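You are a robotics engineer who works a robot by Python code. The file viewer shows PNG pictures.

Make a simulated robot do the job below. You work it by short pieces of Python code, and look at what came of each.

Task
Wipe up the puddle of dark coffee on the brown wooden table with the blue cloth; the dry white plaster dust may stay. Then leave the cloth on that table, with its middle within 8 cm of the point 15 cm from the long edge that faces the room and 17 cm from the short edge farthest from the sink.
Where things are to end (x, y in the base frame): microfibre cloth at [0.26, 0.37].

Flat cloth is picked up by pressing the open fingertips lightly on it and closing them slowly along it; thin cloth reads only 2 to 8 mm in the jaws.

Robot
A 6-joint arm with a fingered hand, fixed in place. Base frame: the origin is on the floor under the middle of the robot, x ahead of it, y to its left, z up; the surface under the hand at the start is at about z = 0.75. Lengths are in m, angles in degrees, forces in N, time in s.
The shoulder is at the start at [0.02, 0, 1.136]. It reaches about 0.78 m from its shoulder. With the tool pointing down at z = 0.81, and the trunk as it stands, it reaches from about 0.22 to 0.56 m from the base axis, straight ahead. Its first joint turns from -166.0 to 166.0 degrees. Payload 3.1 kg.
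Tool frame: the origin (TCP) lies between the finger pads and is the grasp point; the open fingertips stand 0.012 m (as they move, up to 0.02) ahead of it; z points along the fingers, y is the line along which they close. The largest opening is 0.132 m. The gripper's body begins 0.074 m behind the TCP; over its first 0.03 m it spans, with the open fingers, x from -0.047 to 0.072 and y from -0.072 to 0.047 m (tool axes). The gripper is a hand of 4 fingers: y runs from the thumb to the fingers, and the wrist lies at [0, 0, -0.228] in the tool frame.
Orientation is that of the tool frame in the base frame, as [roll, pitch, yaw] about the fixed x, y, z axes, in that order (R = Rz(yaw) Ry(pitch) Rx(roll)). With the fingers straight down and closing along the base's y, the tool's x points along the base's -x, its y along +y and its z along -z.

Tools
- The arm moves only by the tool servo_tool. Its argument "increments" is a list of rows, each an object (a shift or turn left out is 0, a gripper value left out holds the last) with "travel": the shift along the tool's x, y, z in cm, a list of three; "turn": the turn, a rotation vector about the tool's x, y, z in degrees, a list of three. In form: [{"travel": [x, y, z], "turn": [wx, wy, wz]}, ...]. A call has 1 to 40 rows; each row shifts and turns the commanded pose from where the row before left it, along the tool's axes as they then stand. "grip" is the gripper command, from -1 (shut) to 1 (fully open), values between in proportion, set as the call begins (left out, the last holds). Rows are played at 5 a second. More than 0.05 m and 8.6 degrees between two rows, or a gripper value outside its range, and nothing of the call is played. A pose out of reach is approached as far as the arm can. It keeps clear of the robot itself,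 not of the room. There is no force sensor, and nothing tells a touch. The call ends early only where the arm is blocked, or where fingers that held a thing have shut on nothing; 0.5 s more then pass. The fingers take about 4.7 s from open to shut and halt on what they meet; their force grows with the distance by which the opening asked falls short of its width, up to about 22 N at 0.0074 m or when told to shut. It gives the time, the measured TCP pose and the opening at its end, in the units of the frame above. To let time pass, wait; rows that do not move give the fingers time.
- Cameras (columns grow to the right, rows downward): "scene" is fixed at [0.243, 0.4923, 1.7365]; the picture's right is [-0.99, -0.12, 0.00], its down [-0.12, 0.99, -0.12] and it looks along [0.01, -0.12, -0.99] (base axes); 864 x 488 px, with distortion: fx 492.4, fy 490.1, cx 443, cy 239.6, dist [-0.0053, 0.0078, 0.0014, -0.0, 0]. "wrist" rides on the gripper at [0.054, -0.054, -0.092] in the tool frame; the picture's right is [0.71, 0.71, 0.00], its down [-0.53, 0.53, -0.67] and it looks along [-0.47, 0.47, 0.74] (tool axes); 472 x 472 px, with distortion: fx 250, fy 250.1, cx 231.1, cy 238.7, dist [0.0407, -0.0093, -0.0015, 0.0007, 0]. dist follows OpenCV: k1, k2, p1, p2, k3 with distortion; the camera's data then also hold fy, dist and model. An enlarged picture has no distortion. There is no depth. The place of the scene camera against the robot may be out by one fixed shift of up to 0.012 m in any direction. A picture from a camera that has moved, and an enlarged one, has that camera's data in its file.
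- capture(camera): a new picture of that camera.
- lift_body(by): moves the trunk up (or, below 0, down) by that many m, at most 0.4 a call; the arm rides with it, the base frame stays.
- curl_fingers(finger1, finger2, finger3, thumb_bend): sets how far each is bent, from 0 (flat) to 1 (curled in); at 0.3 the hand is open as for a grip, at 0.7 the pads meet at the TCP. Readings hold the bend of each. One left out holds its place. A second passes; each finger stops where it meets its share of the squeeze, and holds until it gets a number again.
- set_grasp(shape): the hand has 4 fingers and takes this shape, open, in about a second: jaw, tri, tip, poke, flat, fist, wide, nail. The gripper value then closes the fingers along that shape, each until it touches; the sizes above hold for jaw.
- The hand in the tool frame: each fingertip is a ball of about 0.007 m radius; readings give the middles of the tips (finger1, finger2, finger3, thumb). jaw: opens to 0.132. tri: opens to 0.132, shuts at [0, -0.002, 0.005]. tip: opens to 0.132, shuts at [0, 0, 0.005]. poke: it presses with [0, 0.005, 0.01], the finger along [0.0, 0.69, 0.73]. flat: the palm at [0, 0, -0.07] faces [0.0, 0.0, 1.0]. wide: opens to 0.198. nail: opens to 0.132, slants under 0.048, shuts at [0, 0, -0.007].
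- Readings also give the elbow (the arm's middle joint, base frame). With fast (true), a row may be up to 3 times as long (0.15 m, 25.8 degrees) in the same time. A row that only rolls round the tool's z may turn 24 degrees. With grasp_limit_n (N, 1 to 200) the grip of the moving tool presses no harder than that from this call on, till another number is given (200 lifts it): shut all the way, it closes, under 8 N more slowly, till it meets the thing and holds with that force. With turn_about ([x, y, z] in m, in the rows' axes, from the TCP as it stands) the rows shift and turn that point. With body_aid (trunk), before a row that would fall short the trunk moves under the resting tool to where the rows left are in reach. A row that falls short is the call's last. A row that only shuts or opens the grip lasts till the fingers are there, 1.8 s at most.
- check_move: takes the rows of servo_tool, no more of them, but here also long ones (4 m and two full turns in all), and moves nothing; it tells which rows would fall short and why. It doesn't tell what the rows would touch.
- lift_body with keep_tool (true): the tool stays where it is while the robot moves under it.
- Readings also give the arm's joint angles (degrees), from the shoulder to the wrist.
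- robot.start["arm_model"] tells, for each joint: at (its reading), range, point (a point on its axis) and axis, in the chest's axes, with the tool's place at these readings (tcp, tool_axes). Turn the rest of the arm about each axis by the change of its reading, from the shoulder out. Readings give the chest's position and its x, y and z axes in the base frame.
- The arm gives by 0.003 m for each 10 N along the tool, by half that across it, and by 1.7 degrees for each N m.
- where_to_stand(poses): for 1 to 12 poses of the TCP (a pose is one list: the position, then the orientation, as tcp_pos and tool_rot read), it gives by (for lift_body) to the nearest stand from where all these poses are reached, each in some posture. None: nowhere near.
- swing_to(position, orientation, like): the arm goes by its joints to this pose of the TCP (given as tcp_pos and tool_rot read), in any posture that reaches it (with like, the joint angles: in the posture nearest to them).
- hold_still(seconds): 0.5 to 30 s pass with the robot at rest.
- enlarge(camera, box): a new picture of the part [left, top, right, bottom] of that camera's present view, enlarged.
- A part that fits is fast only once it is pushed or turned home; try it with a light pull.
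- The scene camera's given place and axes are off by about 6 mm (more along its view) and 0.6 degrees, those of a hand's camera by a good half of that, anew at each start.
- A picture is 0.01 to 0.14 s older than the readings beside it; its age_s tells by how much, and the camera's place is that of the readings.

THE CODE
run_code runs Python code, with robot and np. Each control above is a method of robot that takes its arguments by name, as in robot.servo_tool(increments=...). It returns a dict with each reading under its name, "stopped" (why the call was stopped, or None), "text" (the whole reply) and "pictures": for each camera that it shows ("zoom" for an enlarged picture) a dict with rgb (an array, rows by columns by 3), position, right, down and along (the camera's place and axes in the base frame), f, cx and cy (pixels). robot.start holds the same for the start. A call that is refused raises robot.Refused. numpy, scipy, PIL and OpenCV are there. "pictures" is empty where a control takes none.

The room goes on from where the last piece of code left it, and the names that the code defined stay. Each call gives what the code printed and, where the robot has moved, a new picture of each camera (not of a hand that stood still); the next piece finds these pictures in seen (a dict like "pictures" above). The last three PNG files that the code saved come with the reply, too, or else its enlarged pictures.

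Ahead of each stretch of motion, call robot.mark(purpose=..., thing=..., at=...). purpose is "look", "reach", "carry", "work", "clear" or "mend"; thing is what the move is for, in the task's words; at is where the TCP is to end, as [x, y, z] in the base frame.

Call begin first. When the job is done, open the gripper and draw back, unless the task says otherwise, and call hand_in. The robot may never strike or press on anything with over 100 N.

Request:
begin()

```text
The code runs in /workdir/runs/start0.
t: 0.0
tcp_pos: [0.4303, 0.1328, 1.0258]
tool_rot: [-179.9, -0.1, 179.9]
gripper_width: 0.1319
shape: jaw
bend: [0.3, 0.3, 0.3, 0.3]
fingertips: [[0.0724, 0.0002, 0.0054], [-0.0009, 0.0731, 0.0051], [-0.0721, 0.0002, 0.0047], [-0.0002, -0.0721, 0.0051]]
joint angles: [-17.8, 31.9, 0.0, 85.8, 0.0, 62.3, -72.2]
elbow: [0.1837, 0.0502, 1.3505]
trunk travel left (down, up): [-0.261, 0.125]
chest position: [0.0015, 0.001, 1.1351]
chest axes: [[1.0, 0.0, -0.0012], [0.0, 1.0, -0.0011], [0.0012, 0.0011, 1.0]]
at 0 s; pictures: scene, wrist
```

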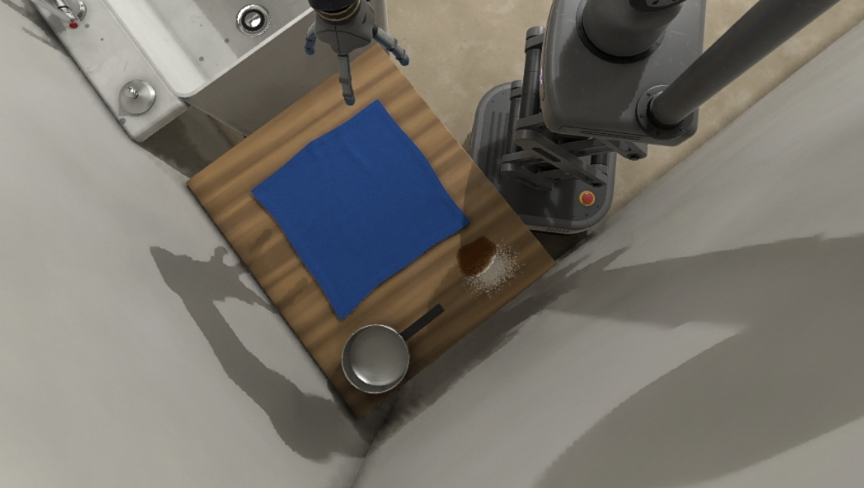

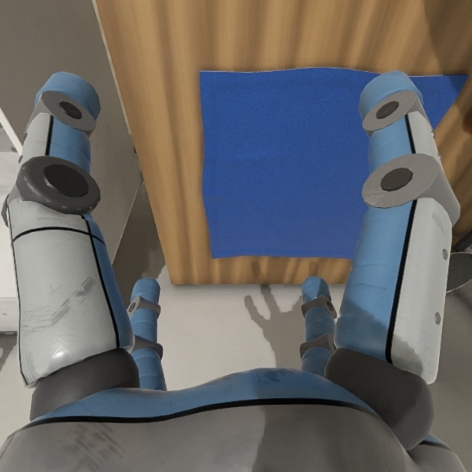

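```python
import cv2, json
from PIL import Image
s=robot.start
print({k:v for k,v in s.items() if k not in('pictures',)})
for c,p in s['pictures'].items():
    print(c,{k:v for k,v in p.items() if k!='rgb'})
z=robot.enlarge(camera='scene',box=[170,20,590,440])
print({k:v for k,v in z['pictures']['zoom'].items() if k!='rgb'}, z['pictures']['zoom']['rgb'].shape)
Z0=z['pictures']['zoom']
z=robot.enlarge(camera='scene',box=[420,190,570,340])
Z1=z['pictures']['zoom']
```

```text
{'stopped': None, 'text': 't: 0.0\ntcp_pos: [0.4303, 0.1328, 1.0258]\ntool_rot: [-179.9, -0.1, 179.9]\ngripper_width: 0.1319\nshape: jaw\nbend: [0.3, 0.3, 0.3, 0.3]\nfingertips: [[0.0724, 0.0002, 0.0054], [-0.0009, 0.0731, 0.0051], [-0.0721, 0.0002, 0.0047], [-0.0002, -0.0721, 0.0051]]\njoint angles: [-17.8, 31.9, 0.0, 85.8, 0.0, 62.3, -72.2]\nelbow: [0.1837, 0.0502, 1.3505]\ntrunk travel left (down, up): [-0.261, 0.125]\nchest position: [0.0015, 0.001, 1.1351]\nchest axes: [[1.0, 0.0, -0.0012], [0.0, 1.0, -0.0011], [0.0012, 0.0011, 1.0]]', 't': 0.0, 'tcp_pos': [0.4303, 0.1328, 1.0258], 'tool_rot': [-179.9, -0.1, 179.9], 'gripper_width': 0.1319, 'shape': 'jaw', 'bend': [0.3, 0.3, 0.3, 0.3], 'fingertips': [[0.0724, 0.0002, 0.0054], [-0.0009, 0.0731, 0.0051], [-0.0721, 0.0002, 0.0047], [-0.0002, -0.0721, 0.0051]], 'joint angles': [-17.8, 31.9, 0.0, 85.8, 0.0, 62.3, -72.2], 'elbow': [0.1837, 0.0502, 1.3505], 'trunk travel left (down, up)': [-0.261, 0.125], 'chest position': [0.0015, 0.001, 1.1351], 'chest axes': [[1.0, 0.0, -0.0012], [0.0, 1.0, -0.0011], [0.0012, 0.0011, 1.0]], 'arm_model': {'at': [-17.82, 31.88, 0.0, 85.77, 0.0, 62.35, -72.18], 'range': [[-164.0, 164.0], [-84.0, 118.0], [0.0, 0.0], [2.0, 147.0], [-164.0, 164.0], [-115.0, 115.0], [-172.0, 172.0]], 'point': [[0.0188, -0.0011, -0.1504], [0.0187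, -0.0013, 0.0007], [0.06, 0.012, 0.0708], [0.1837, 0.0516, 0.2165], [0.2715, 0.0798, 0.2062], [0.4266, 0.1298, 0.1212], [0.4267, 0.1298, 0.0512]], 'axis': [[0.0012, 0.0011, -1.0], [-0.306, 0.952, 0.0007], [0.0, 0.0, 0.0], [-0.306, 0.952, 0.0007], [0.8438, 0.2715, -0.4628], [-0.306, 0.952, 0.0006], [0.0012, 0.0011, -1.0]], 'slides': [False, False, False, False, False, False, False], 'tcp': [0.4269, 0.13, -0.1067], 'tool_axes': [[-1.0, 0.0, -0.0012], [0.0, 1.0, 0.0011], [0.0012, 0.0011, -1.0]]}}
scene {'position': array([0.243 , 0.4923, 1.7365]), 'right': array([-0.9922, -0.1249,  0.    ]), 'down': array([-0.124 ,  0.9851, -0.1189]), 'along': array([ 0.0148, -0.1179, -0.9929]), 'f': 492.4, 'cx': 443.0, 'cy': 239.6, 'fy': 490.1, 'dist': array([-0.0053,  0.0078,  0.0014, -0.    ,  0.    ]), 'model': 'radial', 'age_s': 0.043}
wrist {'position': array([0.3737, 0.0789, 1.1177]), 'right': array([-7.074e-01,  7.068e-01,  5.000e-04]), 'down': array([0.5268, 0.5268, 0.6671]), 'along': array([ 0.4712,  0.4722, -0.745 ]), 'f': 250.0, 'cx': 231.1, 'cy': 238.7, 'fy': 250.1, 'dist': array([ 0.0407, -0.0093, -0.0015,  0.0007,  0.    ]), 'model': 'radial', 'age_s': 0.047}
{'position': array([0.243 , 0.4923, 1.7365]), 'right': array([-0.9922, -0.1249,  0.    ]), 'down': array([-0.124 ,  0.9851, -0.1189]), 'along': array([ 0.0148, -0.1179, -0.9929]), 'f': 566.9, 'cx': 504.5, 'cy': 254.8, 'age_s': 0.043} (486, 864, 3)
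at 0 s; pictures: 002_zoom.png, 003_zoom.png
```

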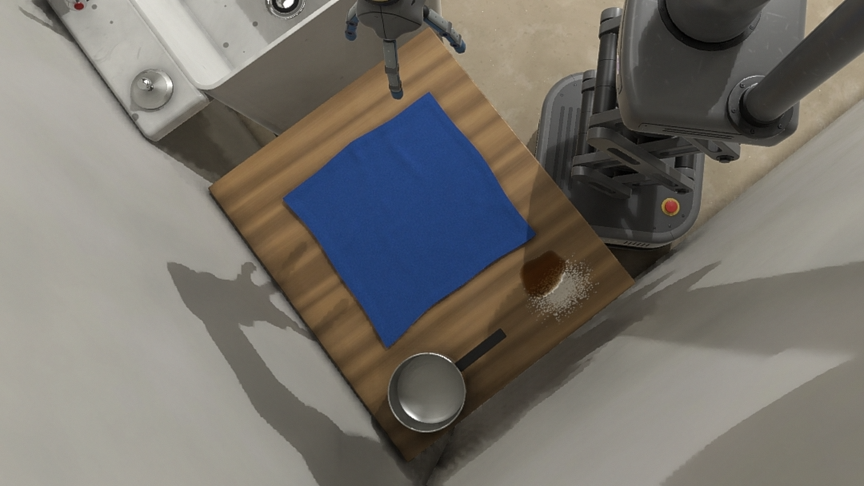

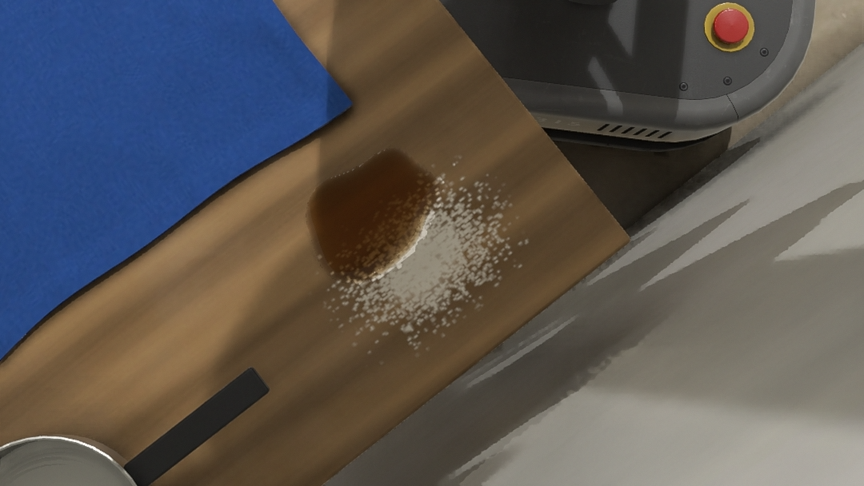

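```python
from scipy.spatial.transform import Rotation as Rot
def ray(p,uv):
    K=np.array([[p['f'],0,p['cx']],[0,p.get('fy',p['f']),p['cy']],[0,0,1.]])
    d=np.array(p.get('dist',np.zeros(5)),float)
    n=cv2.undistortPoints(np.array([[uv]],float),K,d)[0,0]
    v=n[0]*np.array(p['right'])+n[1]*np.array(p['down'])+np.array(p['along'])
    return np.array(p['position']),v/np.linalg.norm(v)
def onz(p,uv,z=0.75):
    o,v=ray(p,uv); return o+v*(z-o[2])/v[2]
def proj(p,P):
    K=np.array([[p['f'],0,p['cx']],[0,p.get('fy',p['f']),p['cy']],[0,0,1.]])
    d=np.array(p.get('dist',np.zeros(5)),float)
    R=np.array([p['right'],p['down'],p['along']])
    Q=(np.atleast_2d(P)-p['position'])@R.T
    return cv2.projectPoints(Q,np.zeros(3),np.zeros(3),K,d)[0][:,0]
def tri(*obs):
    A=np.zeros((3,3));b=np.zeros(3)
    rs=[ray(p,uv) for p,uv in obs]
    for o,v in rs:
        M=np.eye(3)-np.outer(v,v);A+=M;b+=M@o
    P=np.linalg.solve(A,b)
    return P,[np.linalg.norm(np.cross(P-o,v)) for o,v in rs]
np.set_printoptions(precision=4,suppress=True)
S0=s['pictures']['scene'];W0=s['pictures']['wrist']
Image.fromarray(W0['rgb']).resize((1416,1416),Image.LANCZOS).save('w0.png')
Image.fromarray(S0['rgb'][20:440,170:590]).resize((1260,1260),Image.LANCZOS).save('s0.png')
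for n,a,b in [('clothA',(378,100),(200,71)),('clothB',(251,191),(212,258)),('tableB',(187,183),(172,284))]:
    print(n,tri((S0,a),(W0,b)),onz(S0,a),onz(W0,b))
for n,a in dict(cA=(378,100),cB=(251,191),cC=(341,320),cD=(469,223),tA=(378,41),tB=(187,183),tC=(360,418),tD=(555,262),pud=(477,256),dust=(495,270),hand=(441,309),pan=(375,359)).items():
    print(n,onz(S0,a))
```

```text
clothA (array([0.4377, 0.0915, 0.7321]), [np.float64(0.00471953352467113), np.float64(0.00471953352467106)]) [0.4295 0.0988 0.75  ] [0.4393 0.091  0.75  ]
clothB (array([0.6651, 0.3217, 0.7518]), [np.float64(0.006178195199850855), np.float64(0.006178195199850973)]) [0.6597 0.3242 0.75  ] [0.6737 0.3222 0.75  ]
tableB (array([0.8016, 0.319 , 0.7459]), [np.float64(0.006809133229811209), np.float64(0.006809133229811295)]) [0.7928 0.3239 0.75  ] [0.8054 0.3148 0.75  ]
cA [0.4295 0.0988 0.75  ]
cB [0.6597 0.3242 0.75  ]
cC [0.4379 0.56   0.75  ]
cD [0.2097 0.3348 0.75  ]
tA [ 0.4481 -0.0315  0.75  ]
tB [0.7928 0.3239 0.75  ]
tC [0.3733 0.7412 0.75  ]
tD [0.029  0.3921 0.75  ]
pud [0.1857 0.3997 0.75  ]
dust [0.1467 0.4233 0.75  ]
hand [0.2442 0.5138 0.75  ]
pan [0.3604 0.6266 0.75  ]
at 0 s; pictures: w0.png, s0.png
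```

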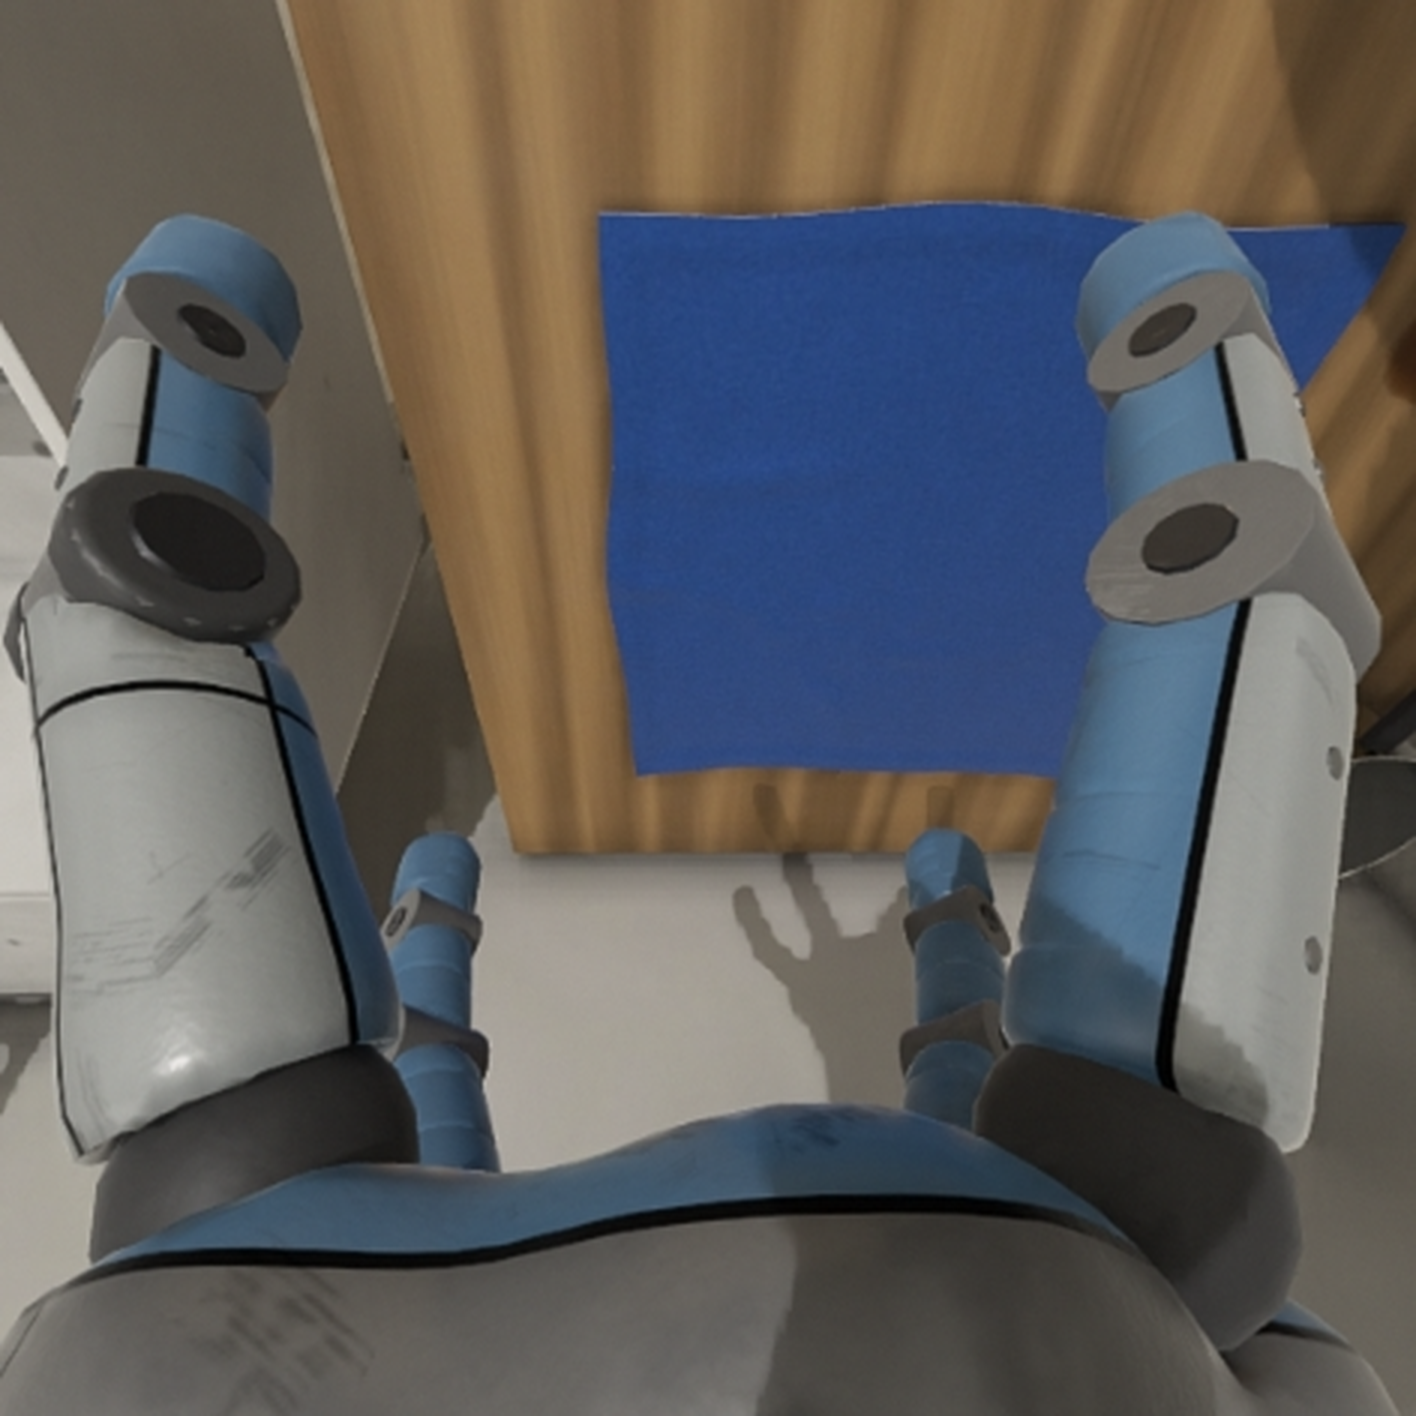

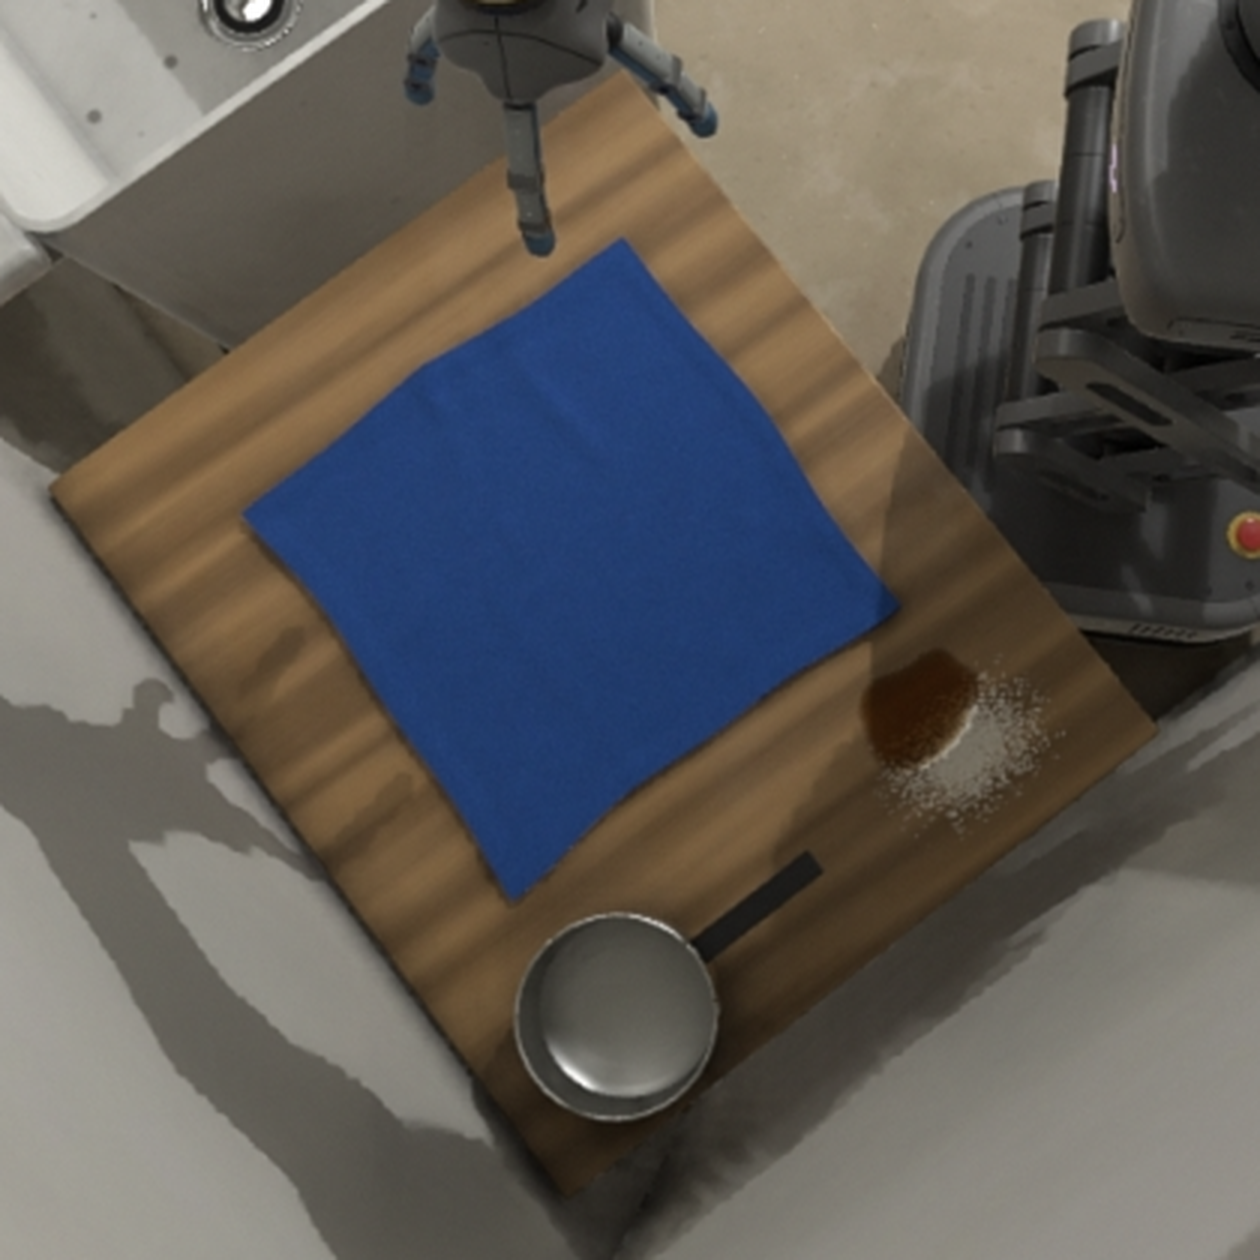

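```python
OFF=np.array([0.008,-0.007,0])   # scene -> base, from the wrist camera and the given goal
O=np.array([0.029,0.392,0])+OFF
U=np.array([0.7071,-0.7071,0]);V=np.array([0.7071,0.7071,0])
def uv(P): return np.array([(P-O)@U,(P-O)@V])
def xyz(u,v,z): return O+u*U+v*V+np.array([0,0,z])
for n,a in dict(cA=(378,100),cB=(251,191),cC=(341,320),cD=(469,223),tA=(378,41),tB=(187,183),tC=(360,418),tD=(555,262)).items():
    print(n,uv(onz(S0,a)+OFF))
for a in [(308,215),(322,182),(390,150),(412,160),(435,185),(428,230),(385,272),(350,280),(322,255)]:
    print('pud',uv(onz(Z1,a)+OFF))
print('wall foot',[uv(onz(Z1,a,0.0)+OFF) for a in [(640,228),(735,150),(860,55)]],[uv(onz(S0,a,0.0)+OFF) for a in [(700,140),(850,15)]])
print('handle',[uv(onz(Z1,a,0.82)+OFF) for a in [(252,367),(270,390)]])
print('goal',uv(np.array([0.26,0.37,0])))
def ortho(p,name,off=OFF,z=0.75,ur=(-0.05,0.62),vr=(-0.08,0.52),res=0.0006):
    us=np.arange(ur[0],ur[1],res);vs=np.arange(vr[1],vr[0],-res)
    uu,vv=np.meshgrid(us,vs)
    P=O-off+uu[...,None]*U+vv[...,None]*V+np.array([0,0,z])
    R=np.array([p['right'],p['down'],p['along']]);Q=(P-p['position'])@R.T
    x=Q[...,0]/Q[...,2];y=Q[...,1]/Q[...,2];k1,k2,p1,p2,k3=p.get('dist',np.zeros(5));r2=x*x+y*y
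    f=1+k1*r2+k2*r2*r2
    xd=x*f+2*p1*x*y+p2*(r2+2*x*x);yd=y*f+p1*(r2+2*y*y)+2*p2*x*y
    mx=(xd*p['f']+p['cx']);my=(yd*p.get('fy',p['f'])+p['cy']);bad=(Q[...,2]<=0)|(r2>3);mx[bad]=-10
    im=cv2.remap(np.ascontiguousarray(p['rgb']),mx.astype('f4'),my.astype('f4'),cv2.INTER_CUBIC)
    raw=im.copy()
    for g in np.arange(-0.1,0.7,0.05):
        c=int((g-ur[0])/res);r=int((vr[1]-g)/res)
        cv2.line(im,(c,0),(c,im.shape[0]),(255,255,0),1);cv2.line(im,(0,r),(im.shape[1],r),(255,255,0),1)
    im=cv2.addWeighted(im,0.3,raw,0.7,0)
    for g in np.arange(-0.1,0.7,0.05):
        c=int((g-ur[0])/res);r=int((vr[1]-g)/res)
        cv2.putText(im,'%.2f'%g,(c+2,12),0,0.4,(255,255,0));cv2.putText(im,'%.2f'%g,(2,r-2),0,0.4,(255,255,0))
    if name: Image.fromarray(im).save(name)
    return raw
ortho(Z0,'o0.png')
for P in [xyz(0.33,0.24,0.76),xyz(0.31,0.21,0.76),xyz(0.31,0.21,0.98),xyz(0.08,0.1,0.76)]:
    print(P,robot.where_to_stand(poses=[list(P)+[180,0,180]])['text'])
R0=Rot.from_euler('xyz',s['tool_rot'],degrees=True)
print(proj(S0,np.array(s['tcp_pos'])+R0.apply(s['fingertips'])))
```

```text
cA [0.4905 0.0759]
cB [0.4939 0.398 ]
cC [0.1703 0.4079]
cD [0.1682 0.0873]
tA [ 0.5958 -0.0031]
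tB [0.5883 0.4919]
tC [-0.0034  0.4904]
tD [-0.0001  0.0001]
pud [0.1301 0.149 ]
pud [0.141  0.1294]
pud [0.1308 0.0833]
pud [0.1174 0.0764]
pud [0.0963 0.0748]
pud [0.077  0.0958]
pud [0.0729 0.1331]
pud [0.0823 0.1533]
pud [0.1051 0.1575]
wall foot [array([-0.0663, -0.1851]), array([-0.064 , -0.3225]), array([-0.0674, -0.5002])] [array([-0.0393, -0.8713]), array([-0.0171, -1.6385])]
handle [array([0.0775, 0.2332]), array([0.0609, 0.2331])]
goal [0.1683 0.1471]
[0.44   0.3214 0.76  ] by: None
[0.4047 0.3143 0.76  ] by: -0.1
[0.4047 0.3143 0.98  ] by: 0.0
[0.1643 0.3991 0.76  ] by: -0.1
[[397.9839  56.3203]
 [343.605   95.3808]
 [304.9983  45.07  ]
 [358.1415   7.2943]]
at 0 s; pictures: scene, wrist, o0.png
```

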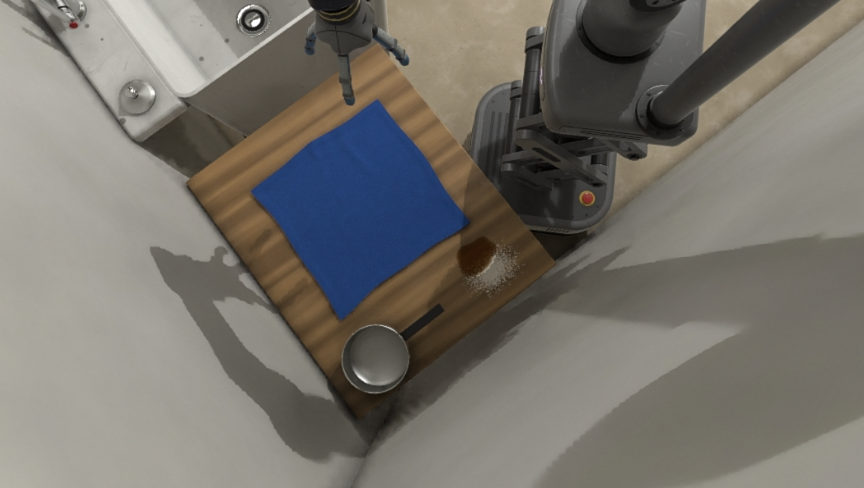

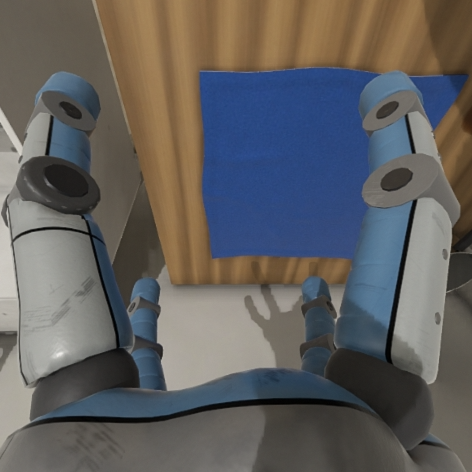

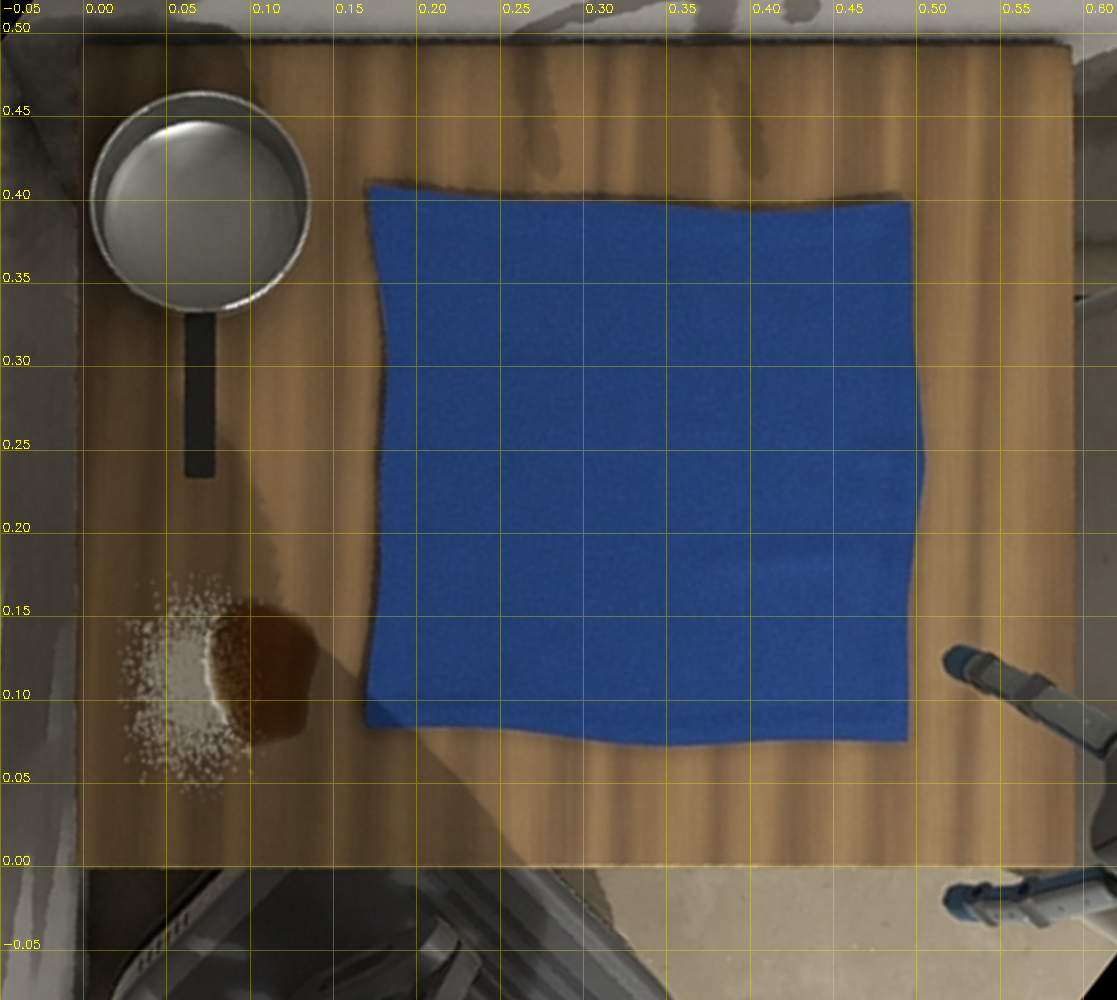

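```python
from scipy.spatial.transform import Slerp
from scipy.interpolate import CubicSpline, PchipInterpolator
RD=Rot.from_euler('xyz',[180,0,180],degrees=True)
cmd={'p':np.array(s['tcp_pos']),'R':R0}
def rows_of(poses,p=None,R=None):
    p=cmd['p'] if p is None else p;R=cmd['R'] if R is None else R
    rows=[]
    for q,Q in poses:
        rows.append({'travel':[float(x) for x in R.inv().apply(q-p)*100],'turn':[float(x) for x in (R.inv()*Q).as_rotvec(degrees=True)]});p,R=q,Q
    return rows
def path(pts,R1=None,step=0.03,ease=True,n=None):
    P=np.array([cmd['p']]+list(pts));R1=cmd['R'] if R1 is None else R1
    d=np.r_[0,np.cumsum(np.linalg.norm(np.diff(P,axis=0),axis=1))]
    f=PchipInterpolator(d,P)
    ang=np.degrees((cmd['R'].inv()*R1).magnitude())
    if n is None: n=int(max(np.ceil(d[-1]/step),np.ceil(ang/5),1))
    t=np.arange(1,n+1)/n
    if ease: t=0.5*t+0.5*(3*t**2-2*t**3)
    sl=Slerp([0,1],Rot.concatenate([cmd['R'],R1]))
    return [(f(x*d[-1]),sl(min(x,1))) for x in t]
def go(poses,**kw):
    global last
    r=robot.servo_tool(increments=rows_of(poses),**kw)
    cmd['p'],cmd['R']=np.array(poses[-1][0]),poses[-1][1]
    last=r
    print(r['text']);print('cmd',cmd['p'],'err',np.array(r['tcp_pos'])-cmd['p'],'uv',uv(np.array(r['tcp_pos'])),'stopped',r['stopped'])
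    return r
for P in [xyz(0.33,0.24,0.76),xyz(0.32,0.22,0.76),xyz(0.31,0.21,0.76),xyz(0.30,0.20,0.76),xyz(0.08,0.1,0.76),xyz(0.08,0.16,0.76)]:
    print(P,robot.check_move(increments=rows_of([(P,RD)]))['text'])
z=robot.enlarge(camera='scene',box=[280,0,440,115]);Zh=z['pictures']['zoom']
print(proj(Zh,np.array(s['tcp_pos'])+R0.apply(s['fingertips'])-OFF))
z=robot.enlarge(camera='scene',box=[290,340,520,488]);Zc=z['pictures']['zoom']
```

```text
[0.44   0.3214 0.76  ] every row is in reach
fingertips at the last pose, as now bent (base frame): [[0.366, 0.32, 0.757], [0.438, 0.392, 0.757], [0.51, 0.32, 0.757], [0.438, 0.247, 0.757]]
[0.4188 0.3143 0.76  ] every row is in reach
fingertips at the last pose, as now bent (base frame): [[0.345, 0.313, 0.757], [0.417, 0.385, 0.757], [0.489, 0.313, 0.757], [0.417, 0.24, 0.757]]
[0.4047 0.3143 0.76  ] every row is in reach
fingertips at the last pose, as now bent (base frame): [[0.331, 0.313, 0.757], [0.402, 0.385, 0.757], [0.475, 0.313, 0.757], [0.403, 0.24, 0.757]]
[0.3905 0.3143 0.76  ] every row is in reach
fingertips at the last pose, as now bent (base frame): [[0.317, 0.313, 0.757], [0.388, 0.385, 0.757], [0.461, 0.313, 0.757], [0.389, 0.24, 0.757]]
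[0.1643 0.3991 0.76  ] every row is in reach
fingertips at the last pose, as now bent (base frame): [[0.09, 0.397, 0.757], [0.162, 0.469, 0.757], [0.234, 0.398, 0.757], [0.162, 0.324, 0.757]]
[0.2067 0.4416 0.76  ] every row is in reach
fingertips at the last pose, as now bent (base frame): [[0.132, 0.44, 0.757], [0.204, 0.512, 0.757], [0.276, 0.44, 0.757], [0.205, 0.367, 0.757]]
[[610.4538 259.1732]
 [382.3796 424.4409]
 [219.7272 211.1789]
 [442.7073  51.2431]]
at 0 s; pictures: scene, wrist, 015_zoom.png, 016_zoom.png
```

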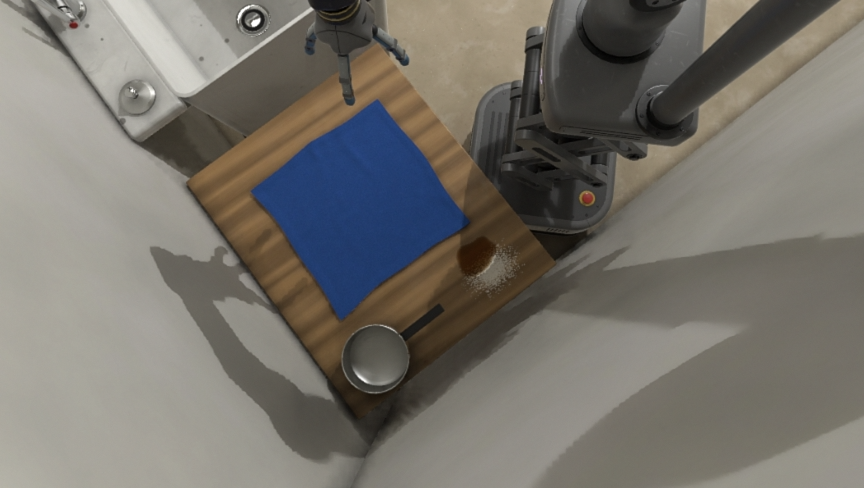

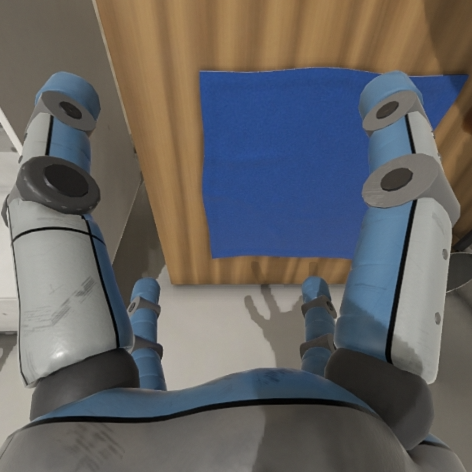

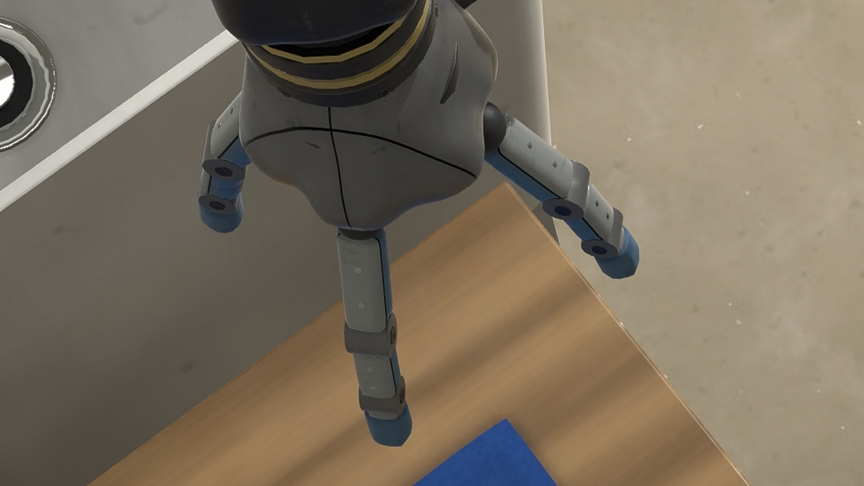

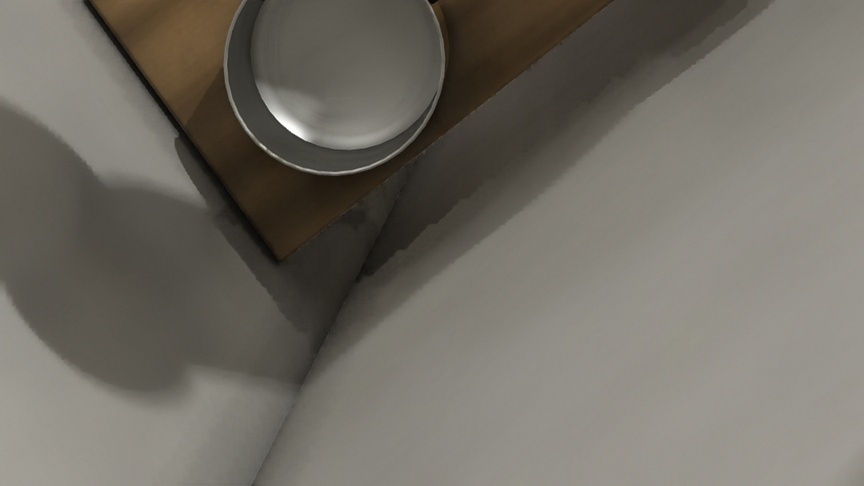

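```python
G=xyz(0.322,0.225,0.762)
robot.mark(purpose='reach',thing='blue cloth',at=[float(x) for x in G])
p0=cmd['p'].copy()
mid=p0+(G-p0)*0.75;mid[2]=0.90
r=go(path([mid,xyz(0.322,0.225,0.795)],RD,step=0.03))
```

```text
t: 3.3
tcp_pos: [0.4214, 0.3172, 0.7974]
tool_rot: [-179.9, -0.1, 179.9]
gripper_width: 0.1319
shape: jaw
bend: [0.3, 0.3, 0.3, 0.3]
fingertips: [[0.0724, 0.0002, 0.0054], [-0.0009, 0.0731, 0.0051], [-0.0721, 0.0002, 0.0047], [-0.0002, -0.0721, 0.0051]]
joint angles: [-38.1, 77.0, 0.0, 50.7, 0.0, 52.4, -51.9]
elbow: [0.2366, 0.1716, 1.1646]
joints allow a turn about the tool's z of: [220.0, -120.0]
trunk travel left (down, up): [-0.261, 0.125]
chest position: [0.0011, 0.0028, 1.135]
chest axes: [[1.0, 0.0, -0.0013], [0.0, 1.0, -0.0017], [0.0013, 0.0017, 1.0]]
cmd [0.4238 0.3164 0.795 ] err [-0.0024  0.0008  0.0024] uv [0.3198 0.2239] stopped None
at 3 s; pictures: scene, wrist
```

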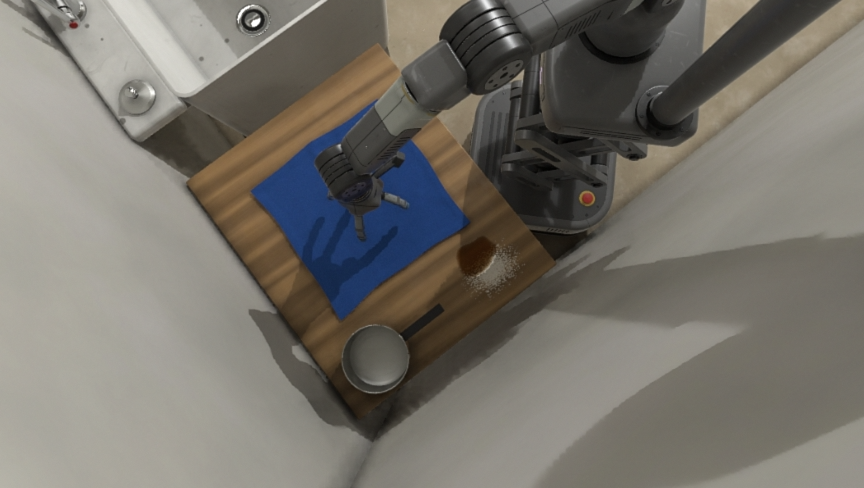

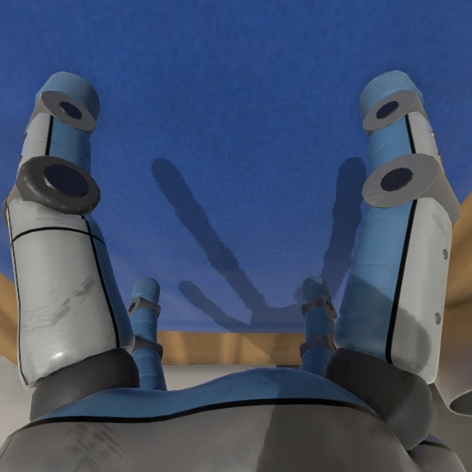

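```python
W1=seen['wrist'];S1=seen['scene']
def edge_rows(p,cols,r0,r1,fn):
    im=p['rgb'].astype(float);out=[]
    for c in cols:
        g=fn(im[r0:r1,c-1:c+2].mean(1));d=np.abs(np.diff(g));i=d.argmax();a=max(i-2,0);w=d[a:i+3]
        out.append((c,r0+0.5+(np.arange(a,a+len(w))*w).sum()/w.sum()))
    return out
br=lambda x:x[:,0]*0.3+x[:,1]*0.6+x[:,2]*0.1
e0=edge_rows(W0,range(270,330,10),250,266,br);e1=edge_rows(W1,range(170,290,20),322,342,br)
t0=edge_rows(W0,range(200,240,10),277,292,br);t1=edge_rows(W1,range(180,260,20),355,375,br)
for z in [0.74,0.745,0.75,0.755,0.76]:
    print(z,[np.mean([uv(onz(p,a,z)) for a in e],0) for p,e in [(W0,e0),(W1,e1),(W0,t0),(W1,t1)]])
a=ortho(W0,None,off=np.zeros(3));b=ortho(W1,None,off=np.zeros(3))
Image.fromarray((a//2+b//2)).save('ab.png')
```

```text
0.74 [array([0.3157, 0.4141]), array([0.3319, 0.4243]), array([0.4935, 0.5203]), array([0.3498, 0.5329])]
0.745 [array([0.3176, 0.4089]), array([0.3315, 0.4149]), array([0.493 , 0.5137]), array([0.3487, 0.5199])]
0.75 [array([0.3194, 0.4037]), array([0.3311, 0.4055]), array([0.4925, 0.5071]), array([0.3477, 0.5068])]
0.755 [array([0.3212, 0.3985]), array([0.3306, 0.3962]), array([0.492 , 0.5005]), array([0.3467, 0.4937])]
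0.76 [array([0.3231, 0.3933]), array([0.3302, 0.3868]), array([0.4915, 0.4939]), array([0.3456, 0.4807])]
at 3 s; pictures: ab.png
```

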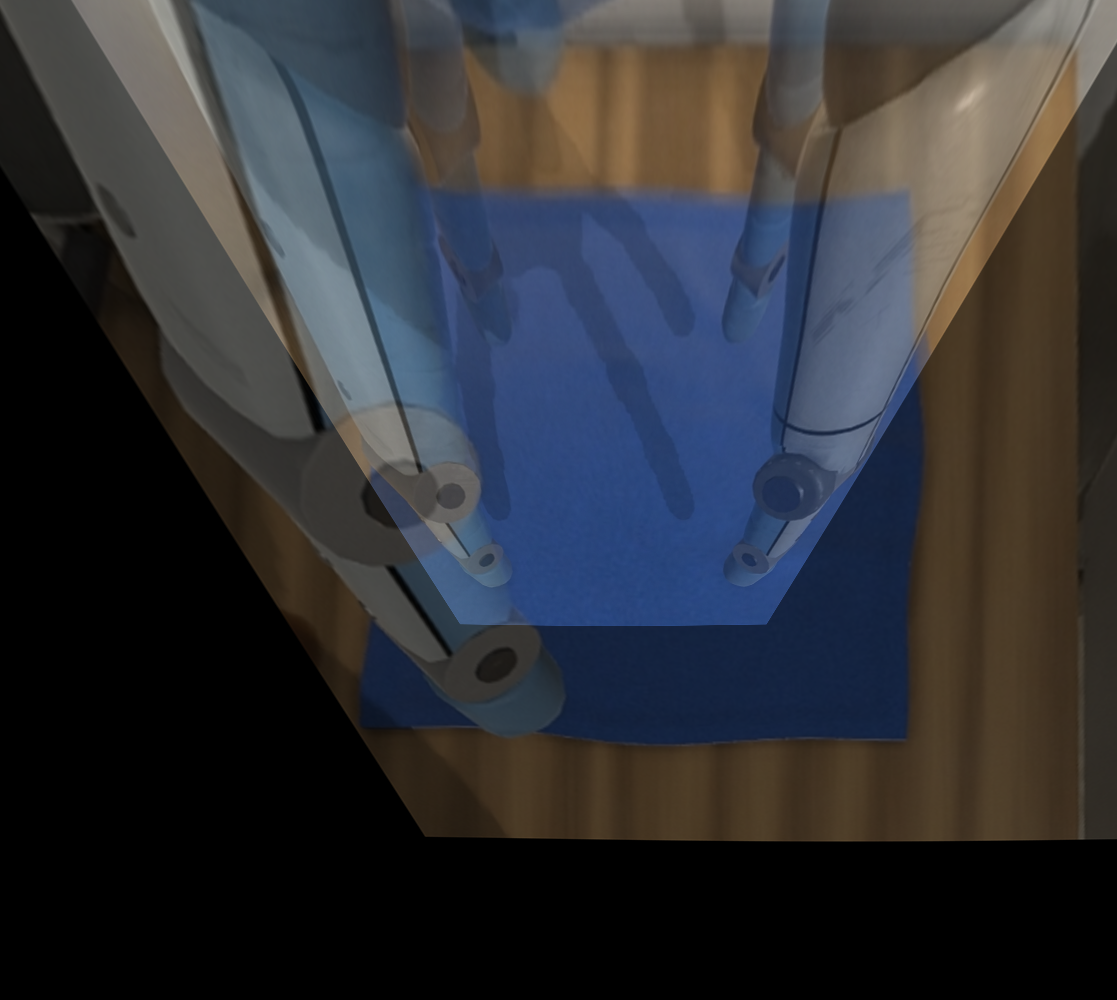

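```python
cmd['p']=np.array(last['tcp_pos'])
q=cmd['p'].copy();q[2]=0.7625
r=go(path([q],n=5))
```

```text
t: 4.7
tcp_pos: [0.4213, 0.3169, 0.764]
tool_rot: [-180.0, 0.0, 179.9]
gripper_width: 0.1319
shape: jaw
bend: [0.3, 0.3, 0.3, 0.3]
fingertips: [[0.0732, -0.0002, 0.0049], [0.0001, 0.0727, 0.0048], [-0.0734, -0.0004, 0.0048], [-0.0002, -0.0721, 0.0051]]
joint angles: [-38.1, 83.2, 0.0, 45.1, 0.0, 51.6, -51.9]
elbow: [0.2375, 0.1717, 1.1326]
joints allow a turn about the tool's z of: [220.0, -120.0]
trunk travel left (down, up): [-0.261, 0.125]
chest position: [0.0007, 0.0025, 1.1351]
chest axes: [[1.0, 0.0, -0.0009], [0.0, 1.0, -0.0014], [0.0009, 0.0014, 1.0]]
cmd [0.4214 0.3172 0.7625] err [-0.0001 -0.0003  0.0015] uv [0.3199 0.2236] stopped None
at 5 s; pictures: scene, wrist
```

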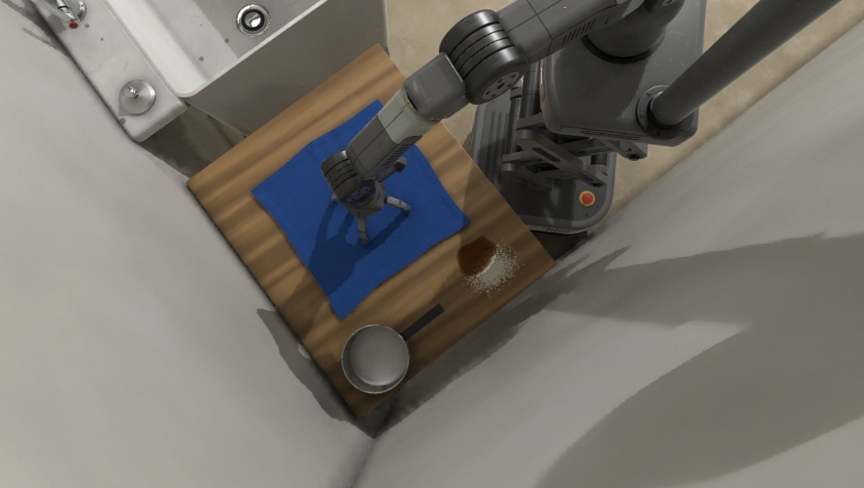

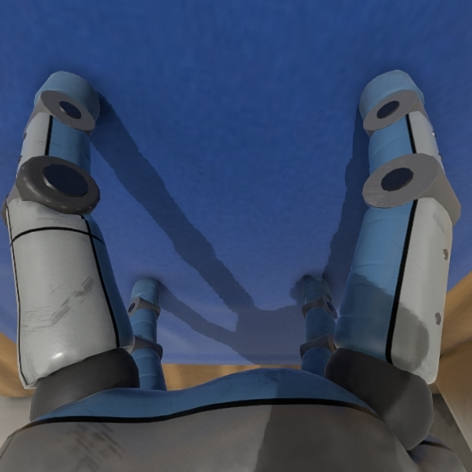

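```python
base=cmd['p'].copy()
def arc(t):
    r_=max(0.073-0.066*t/4.7,0.007);return 0.008*(1-((r_-0.04)/0.033)**2)
poses=[(base+np.array([0,0,0.87*arc(0.2*(i+1))]),cmd['R']) for i in range(11)]
r=go(poses,grip=0.0)
```

```text
t: 7.3
tcp_pos: [0.4234, 0.3172, 0.7693]
tool_rot: [-179.9, -0.1, 179.9]
gripper_width: 0.0356
shape: jaw
bend: [0.64, 0.63, 0.64, 0.57]
fingertips: [[0.0176, 0.0001, 0.0034], [-0.0006, 0.0176, 0.0043], [-0.0174, 0.0006, 0.0041], [0.0004, -0.0269, 0.0038]]
joint angles: [-38.1, 82.3, 0.0, 45.7, 0.0, 52.0, -51.9]
elbow: [0.237, 0.1685, 1.1411]
joints allow a turn about the tool's z of: [220.0, -120.0]
trunk travel left (down, up): [-0.261, 0.125]
chest position: [0.0011, 0.0028, 1.135]
chest axes: [[1.0, 0.0, -0.0013], [0.0, 1.0, -0.0017], [0.0013, 0.0017, 1.0]]
cmd [0.4214 0.3172 0.7694] err [ 0.002   0.     -0.0001] uv [0.3212 0.2253] stopped None
at 7 s; pictures: scene, wrist
```

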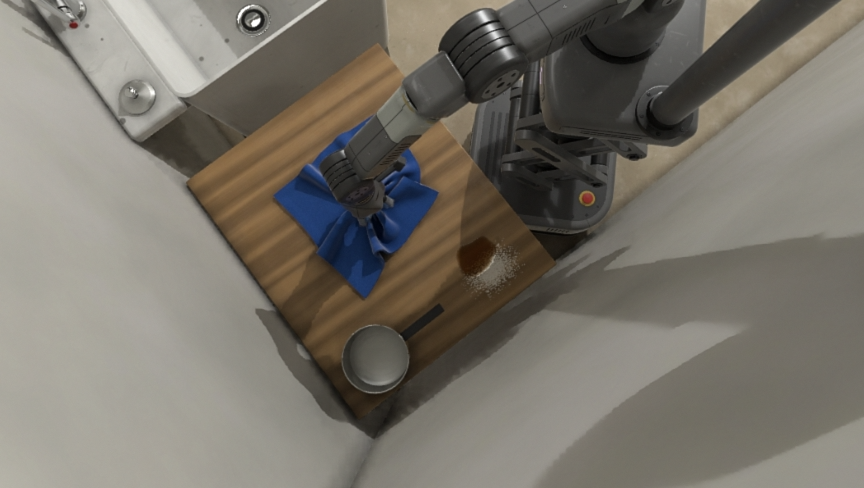

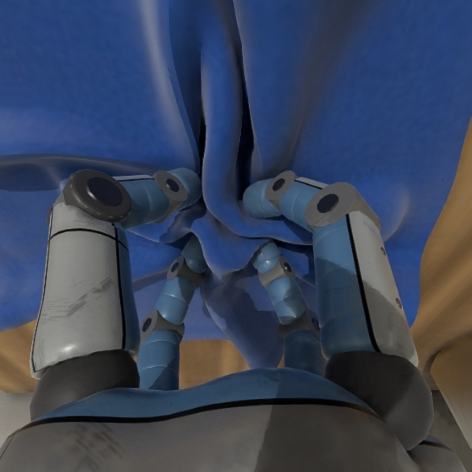

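```python
b=cmd['p'].copy()
poses=[(np.array([b[0],b[1],z]),cmd['R']) for z in [0.7665,0.7645,0.764,0.764,0.764,0.764,0.764]]
r=go(poses,grip=-1.0)
z=robot.enlarge(camera='scene',box=[240,100,540,310])
```

```text
t: 9.0
tcp_pos: [0.4226, 0.3145, 0.7655]
tool_rot: [-179.9, 0.0, -180.0]
gripper_width: 0.0271
shape: jaw
bend: [0.69, 0.68, 0.71, 0.62]
fingertips: [[0.0121, 0.0003, 0.0018], [0.0002, 0.0133, 0.0021], [-0.0095, -0.0005, 0.0006], [0.0, -0.0147, 0.0004]]
joint angles: [-38.0, 82.9, 0.0, 45.4, 0.0, 51.7, -52.1]
elbow: [0.2394, 0.1708, 1.136]
joints allow a turn about the tool's z of: [220.0, -120.0]
trunk travel left (down, up): [-0.261, 0.125]
chest position: [0.0009, 0.0025, 1.135]
chest axes: [[1.0, 0.0, -0.0011], [0.0, 1.0, -0.0014], [0.0011, 0.0014, 1.0]]
cmd [0.4214 0.3172 0.764 ] err [ 0.0012 -0.0027  0.0015] uv [0.3225 0.2228] stopped None
at 9 s; pictures: scene, wrist, 025_zoom.png
```

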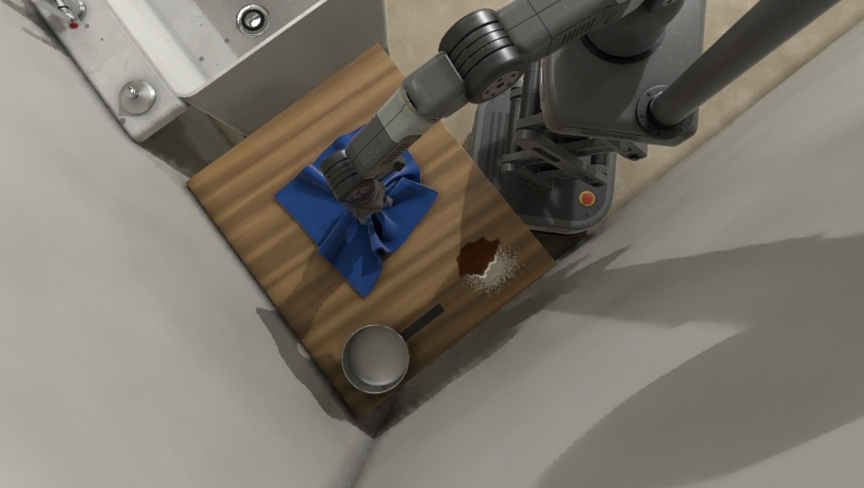

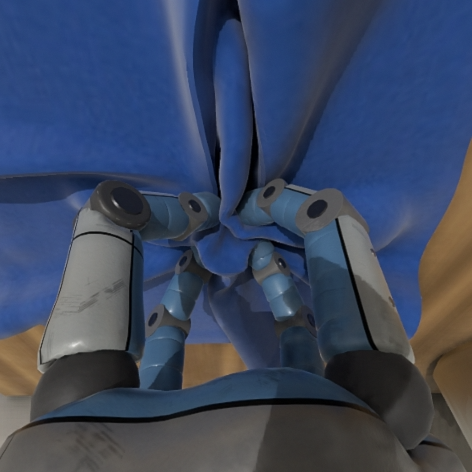

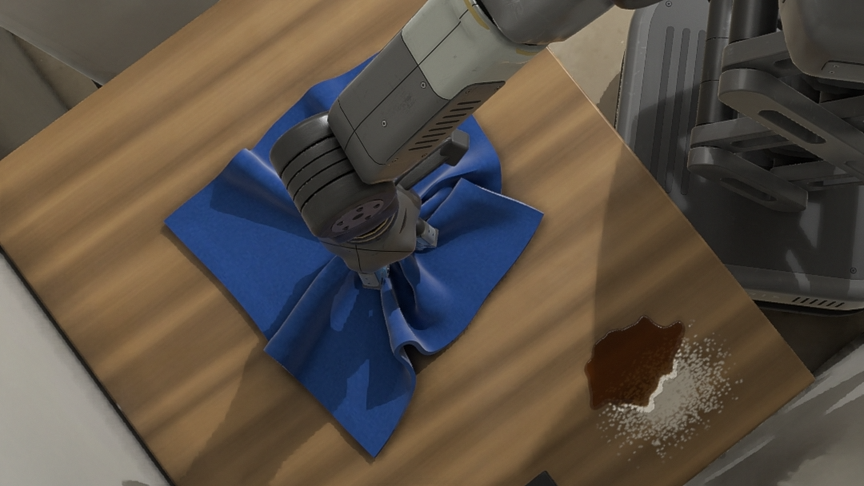

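```python
z=robot.enlarge(camera='scene',box=[410,215,560,305]);Zp=z['pictures']['zoom']
ortho(Zp,'p1.png',ur=(-0.02,0.22),vr=(-0.01,0.25),res=0.0003)
robot.mark(purpose='carry',thing='blue cloth',at=[float(x) for x in xyz(0.13,0.115,0.78)])
r=go(path([xyz(0.31,0.20,0.85),xyz(0.26,0.135,0.93)],step=0.022))
z=robot.enlarge(camera='scene',box=[270,110,570,320]);Image.fromarray(z['pictures']['zoom']['rgb']).save('z.png')
```

```text
t: 11.5
tcp_pos: [0.3162, 0.2926, 0.9292]
tool_rot: [-180.0, 0.0, -180.0]
gripper_width: 0.0222
shape: jaw
bend: [0.68, 0.67, 0.7, 0.63]
fingertips: [[0.0121, 0.0, 0.0047], [0.0, 0.0135, 0.0046], [-0.009, 0.0001, 0.0021], [-0.0001, -0.0129, 0.0026]]
joint angles: [-44.6, 39.4, 0.0, 95.8, 0.0, 44.7, -45.5]
elbow: [0.164, 0.1421, 1.3245]
joints allow a turn about the tool's z of: [210.0, -120.0]
trunk travel left (down, up): [-0.261, 0.125]
chest position: [0.0007, 0.0027, 1.135]
chest axes: [[1.0, 0.0, -0.0009], [0.0, 1.0, -0.0016], [0.0009, 0.0016, 1.0]]
cmd [0.3163 0.2966 0.93  ] err [-0.0001 -0.004  -0.0008] uv [0.2628 0.1321] stopped None
at 12 s; pictures: scene, wrist, p1.png, z.png
```

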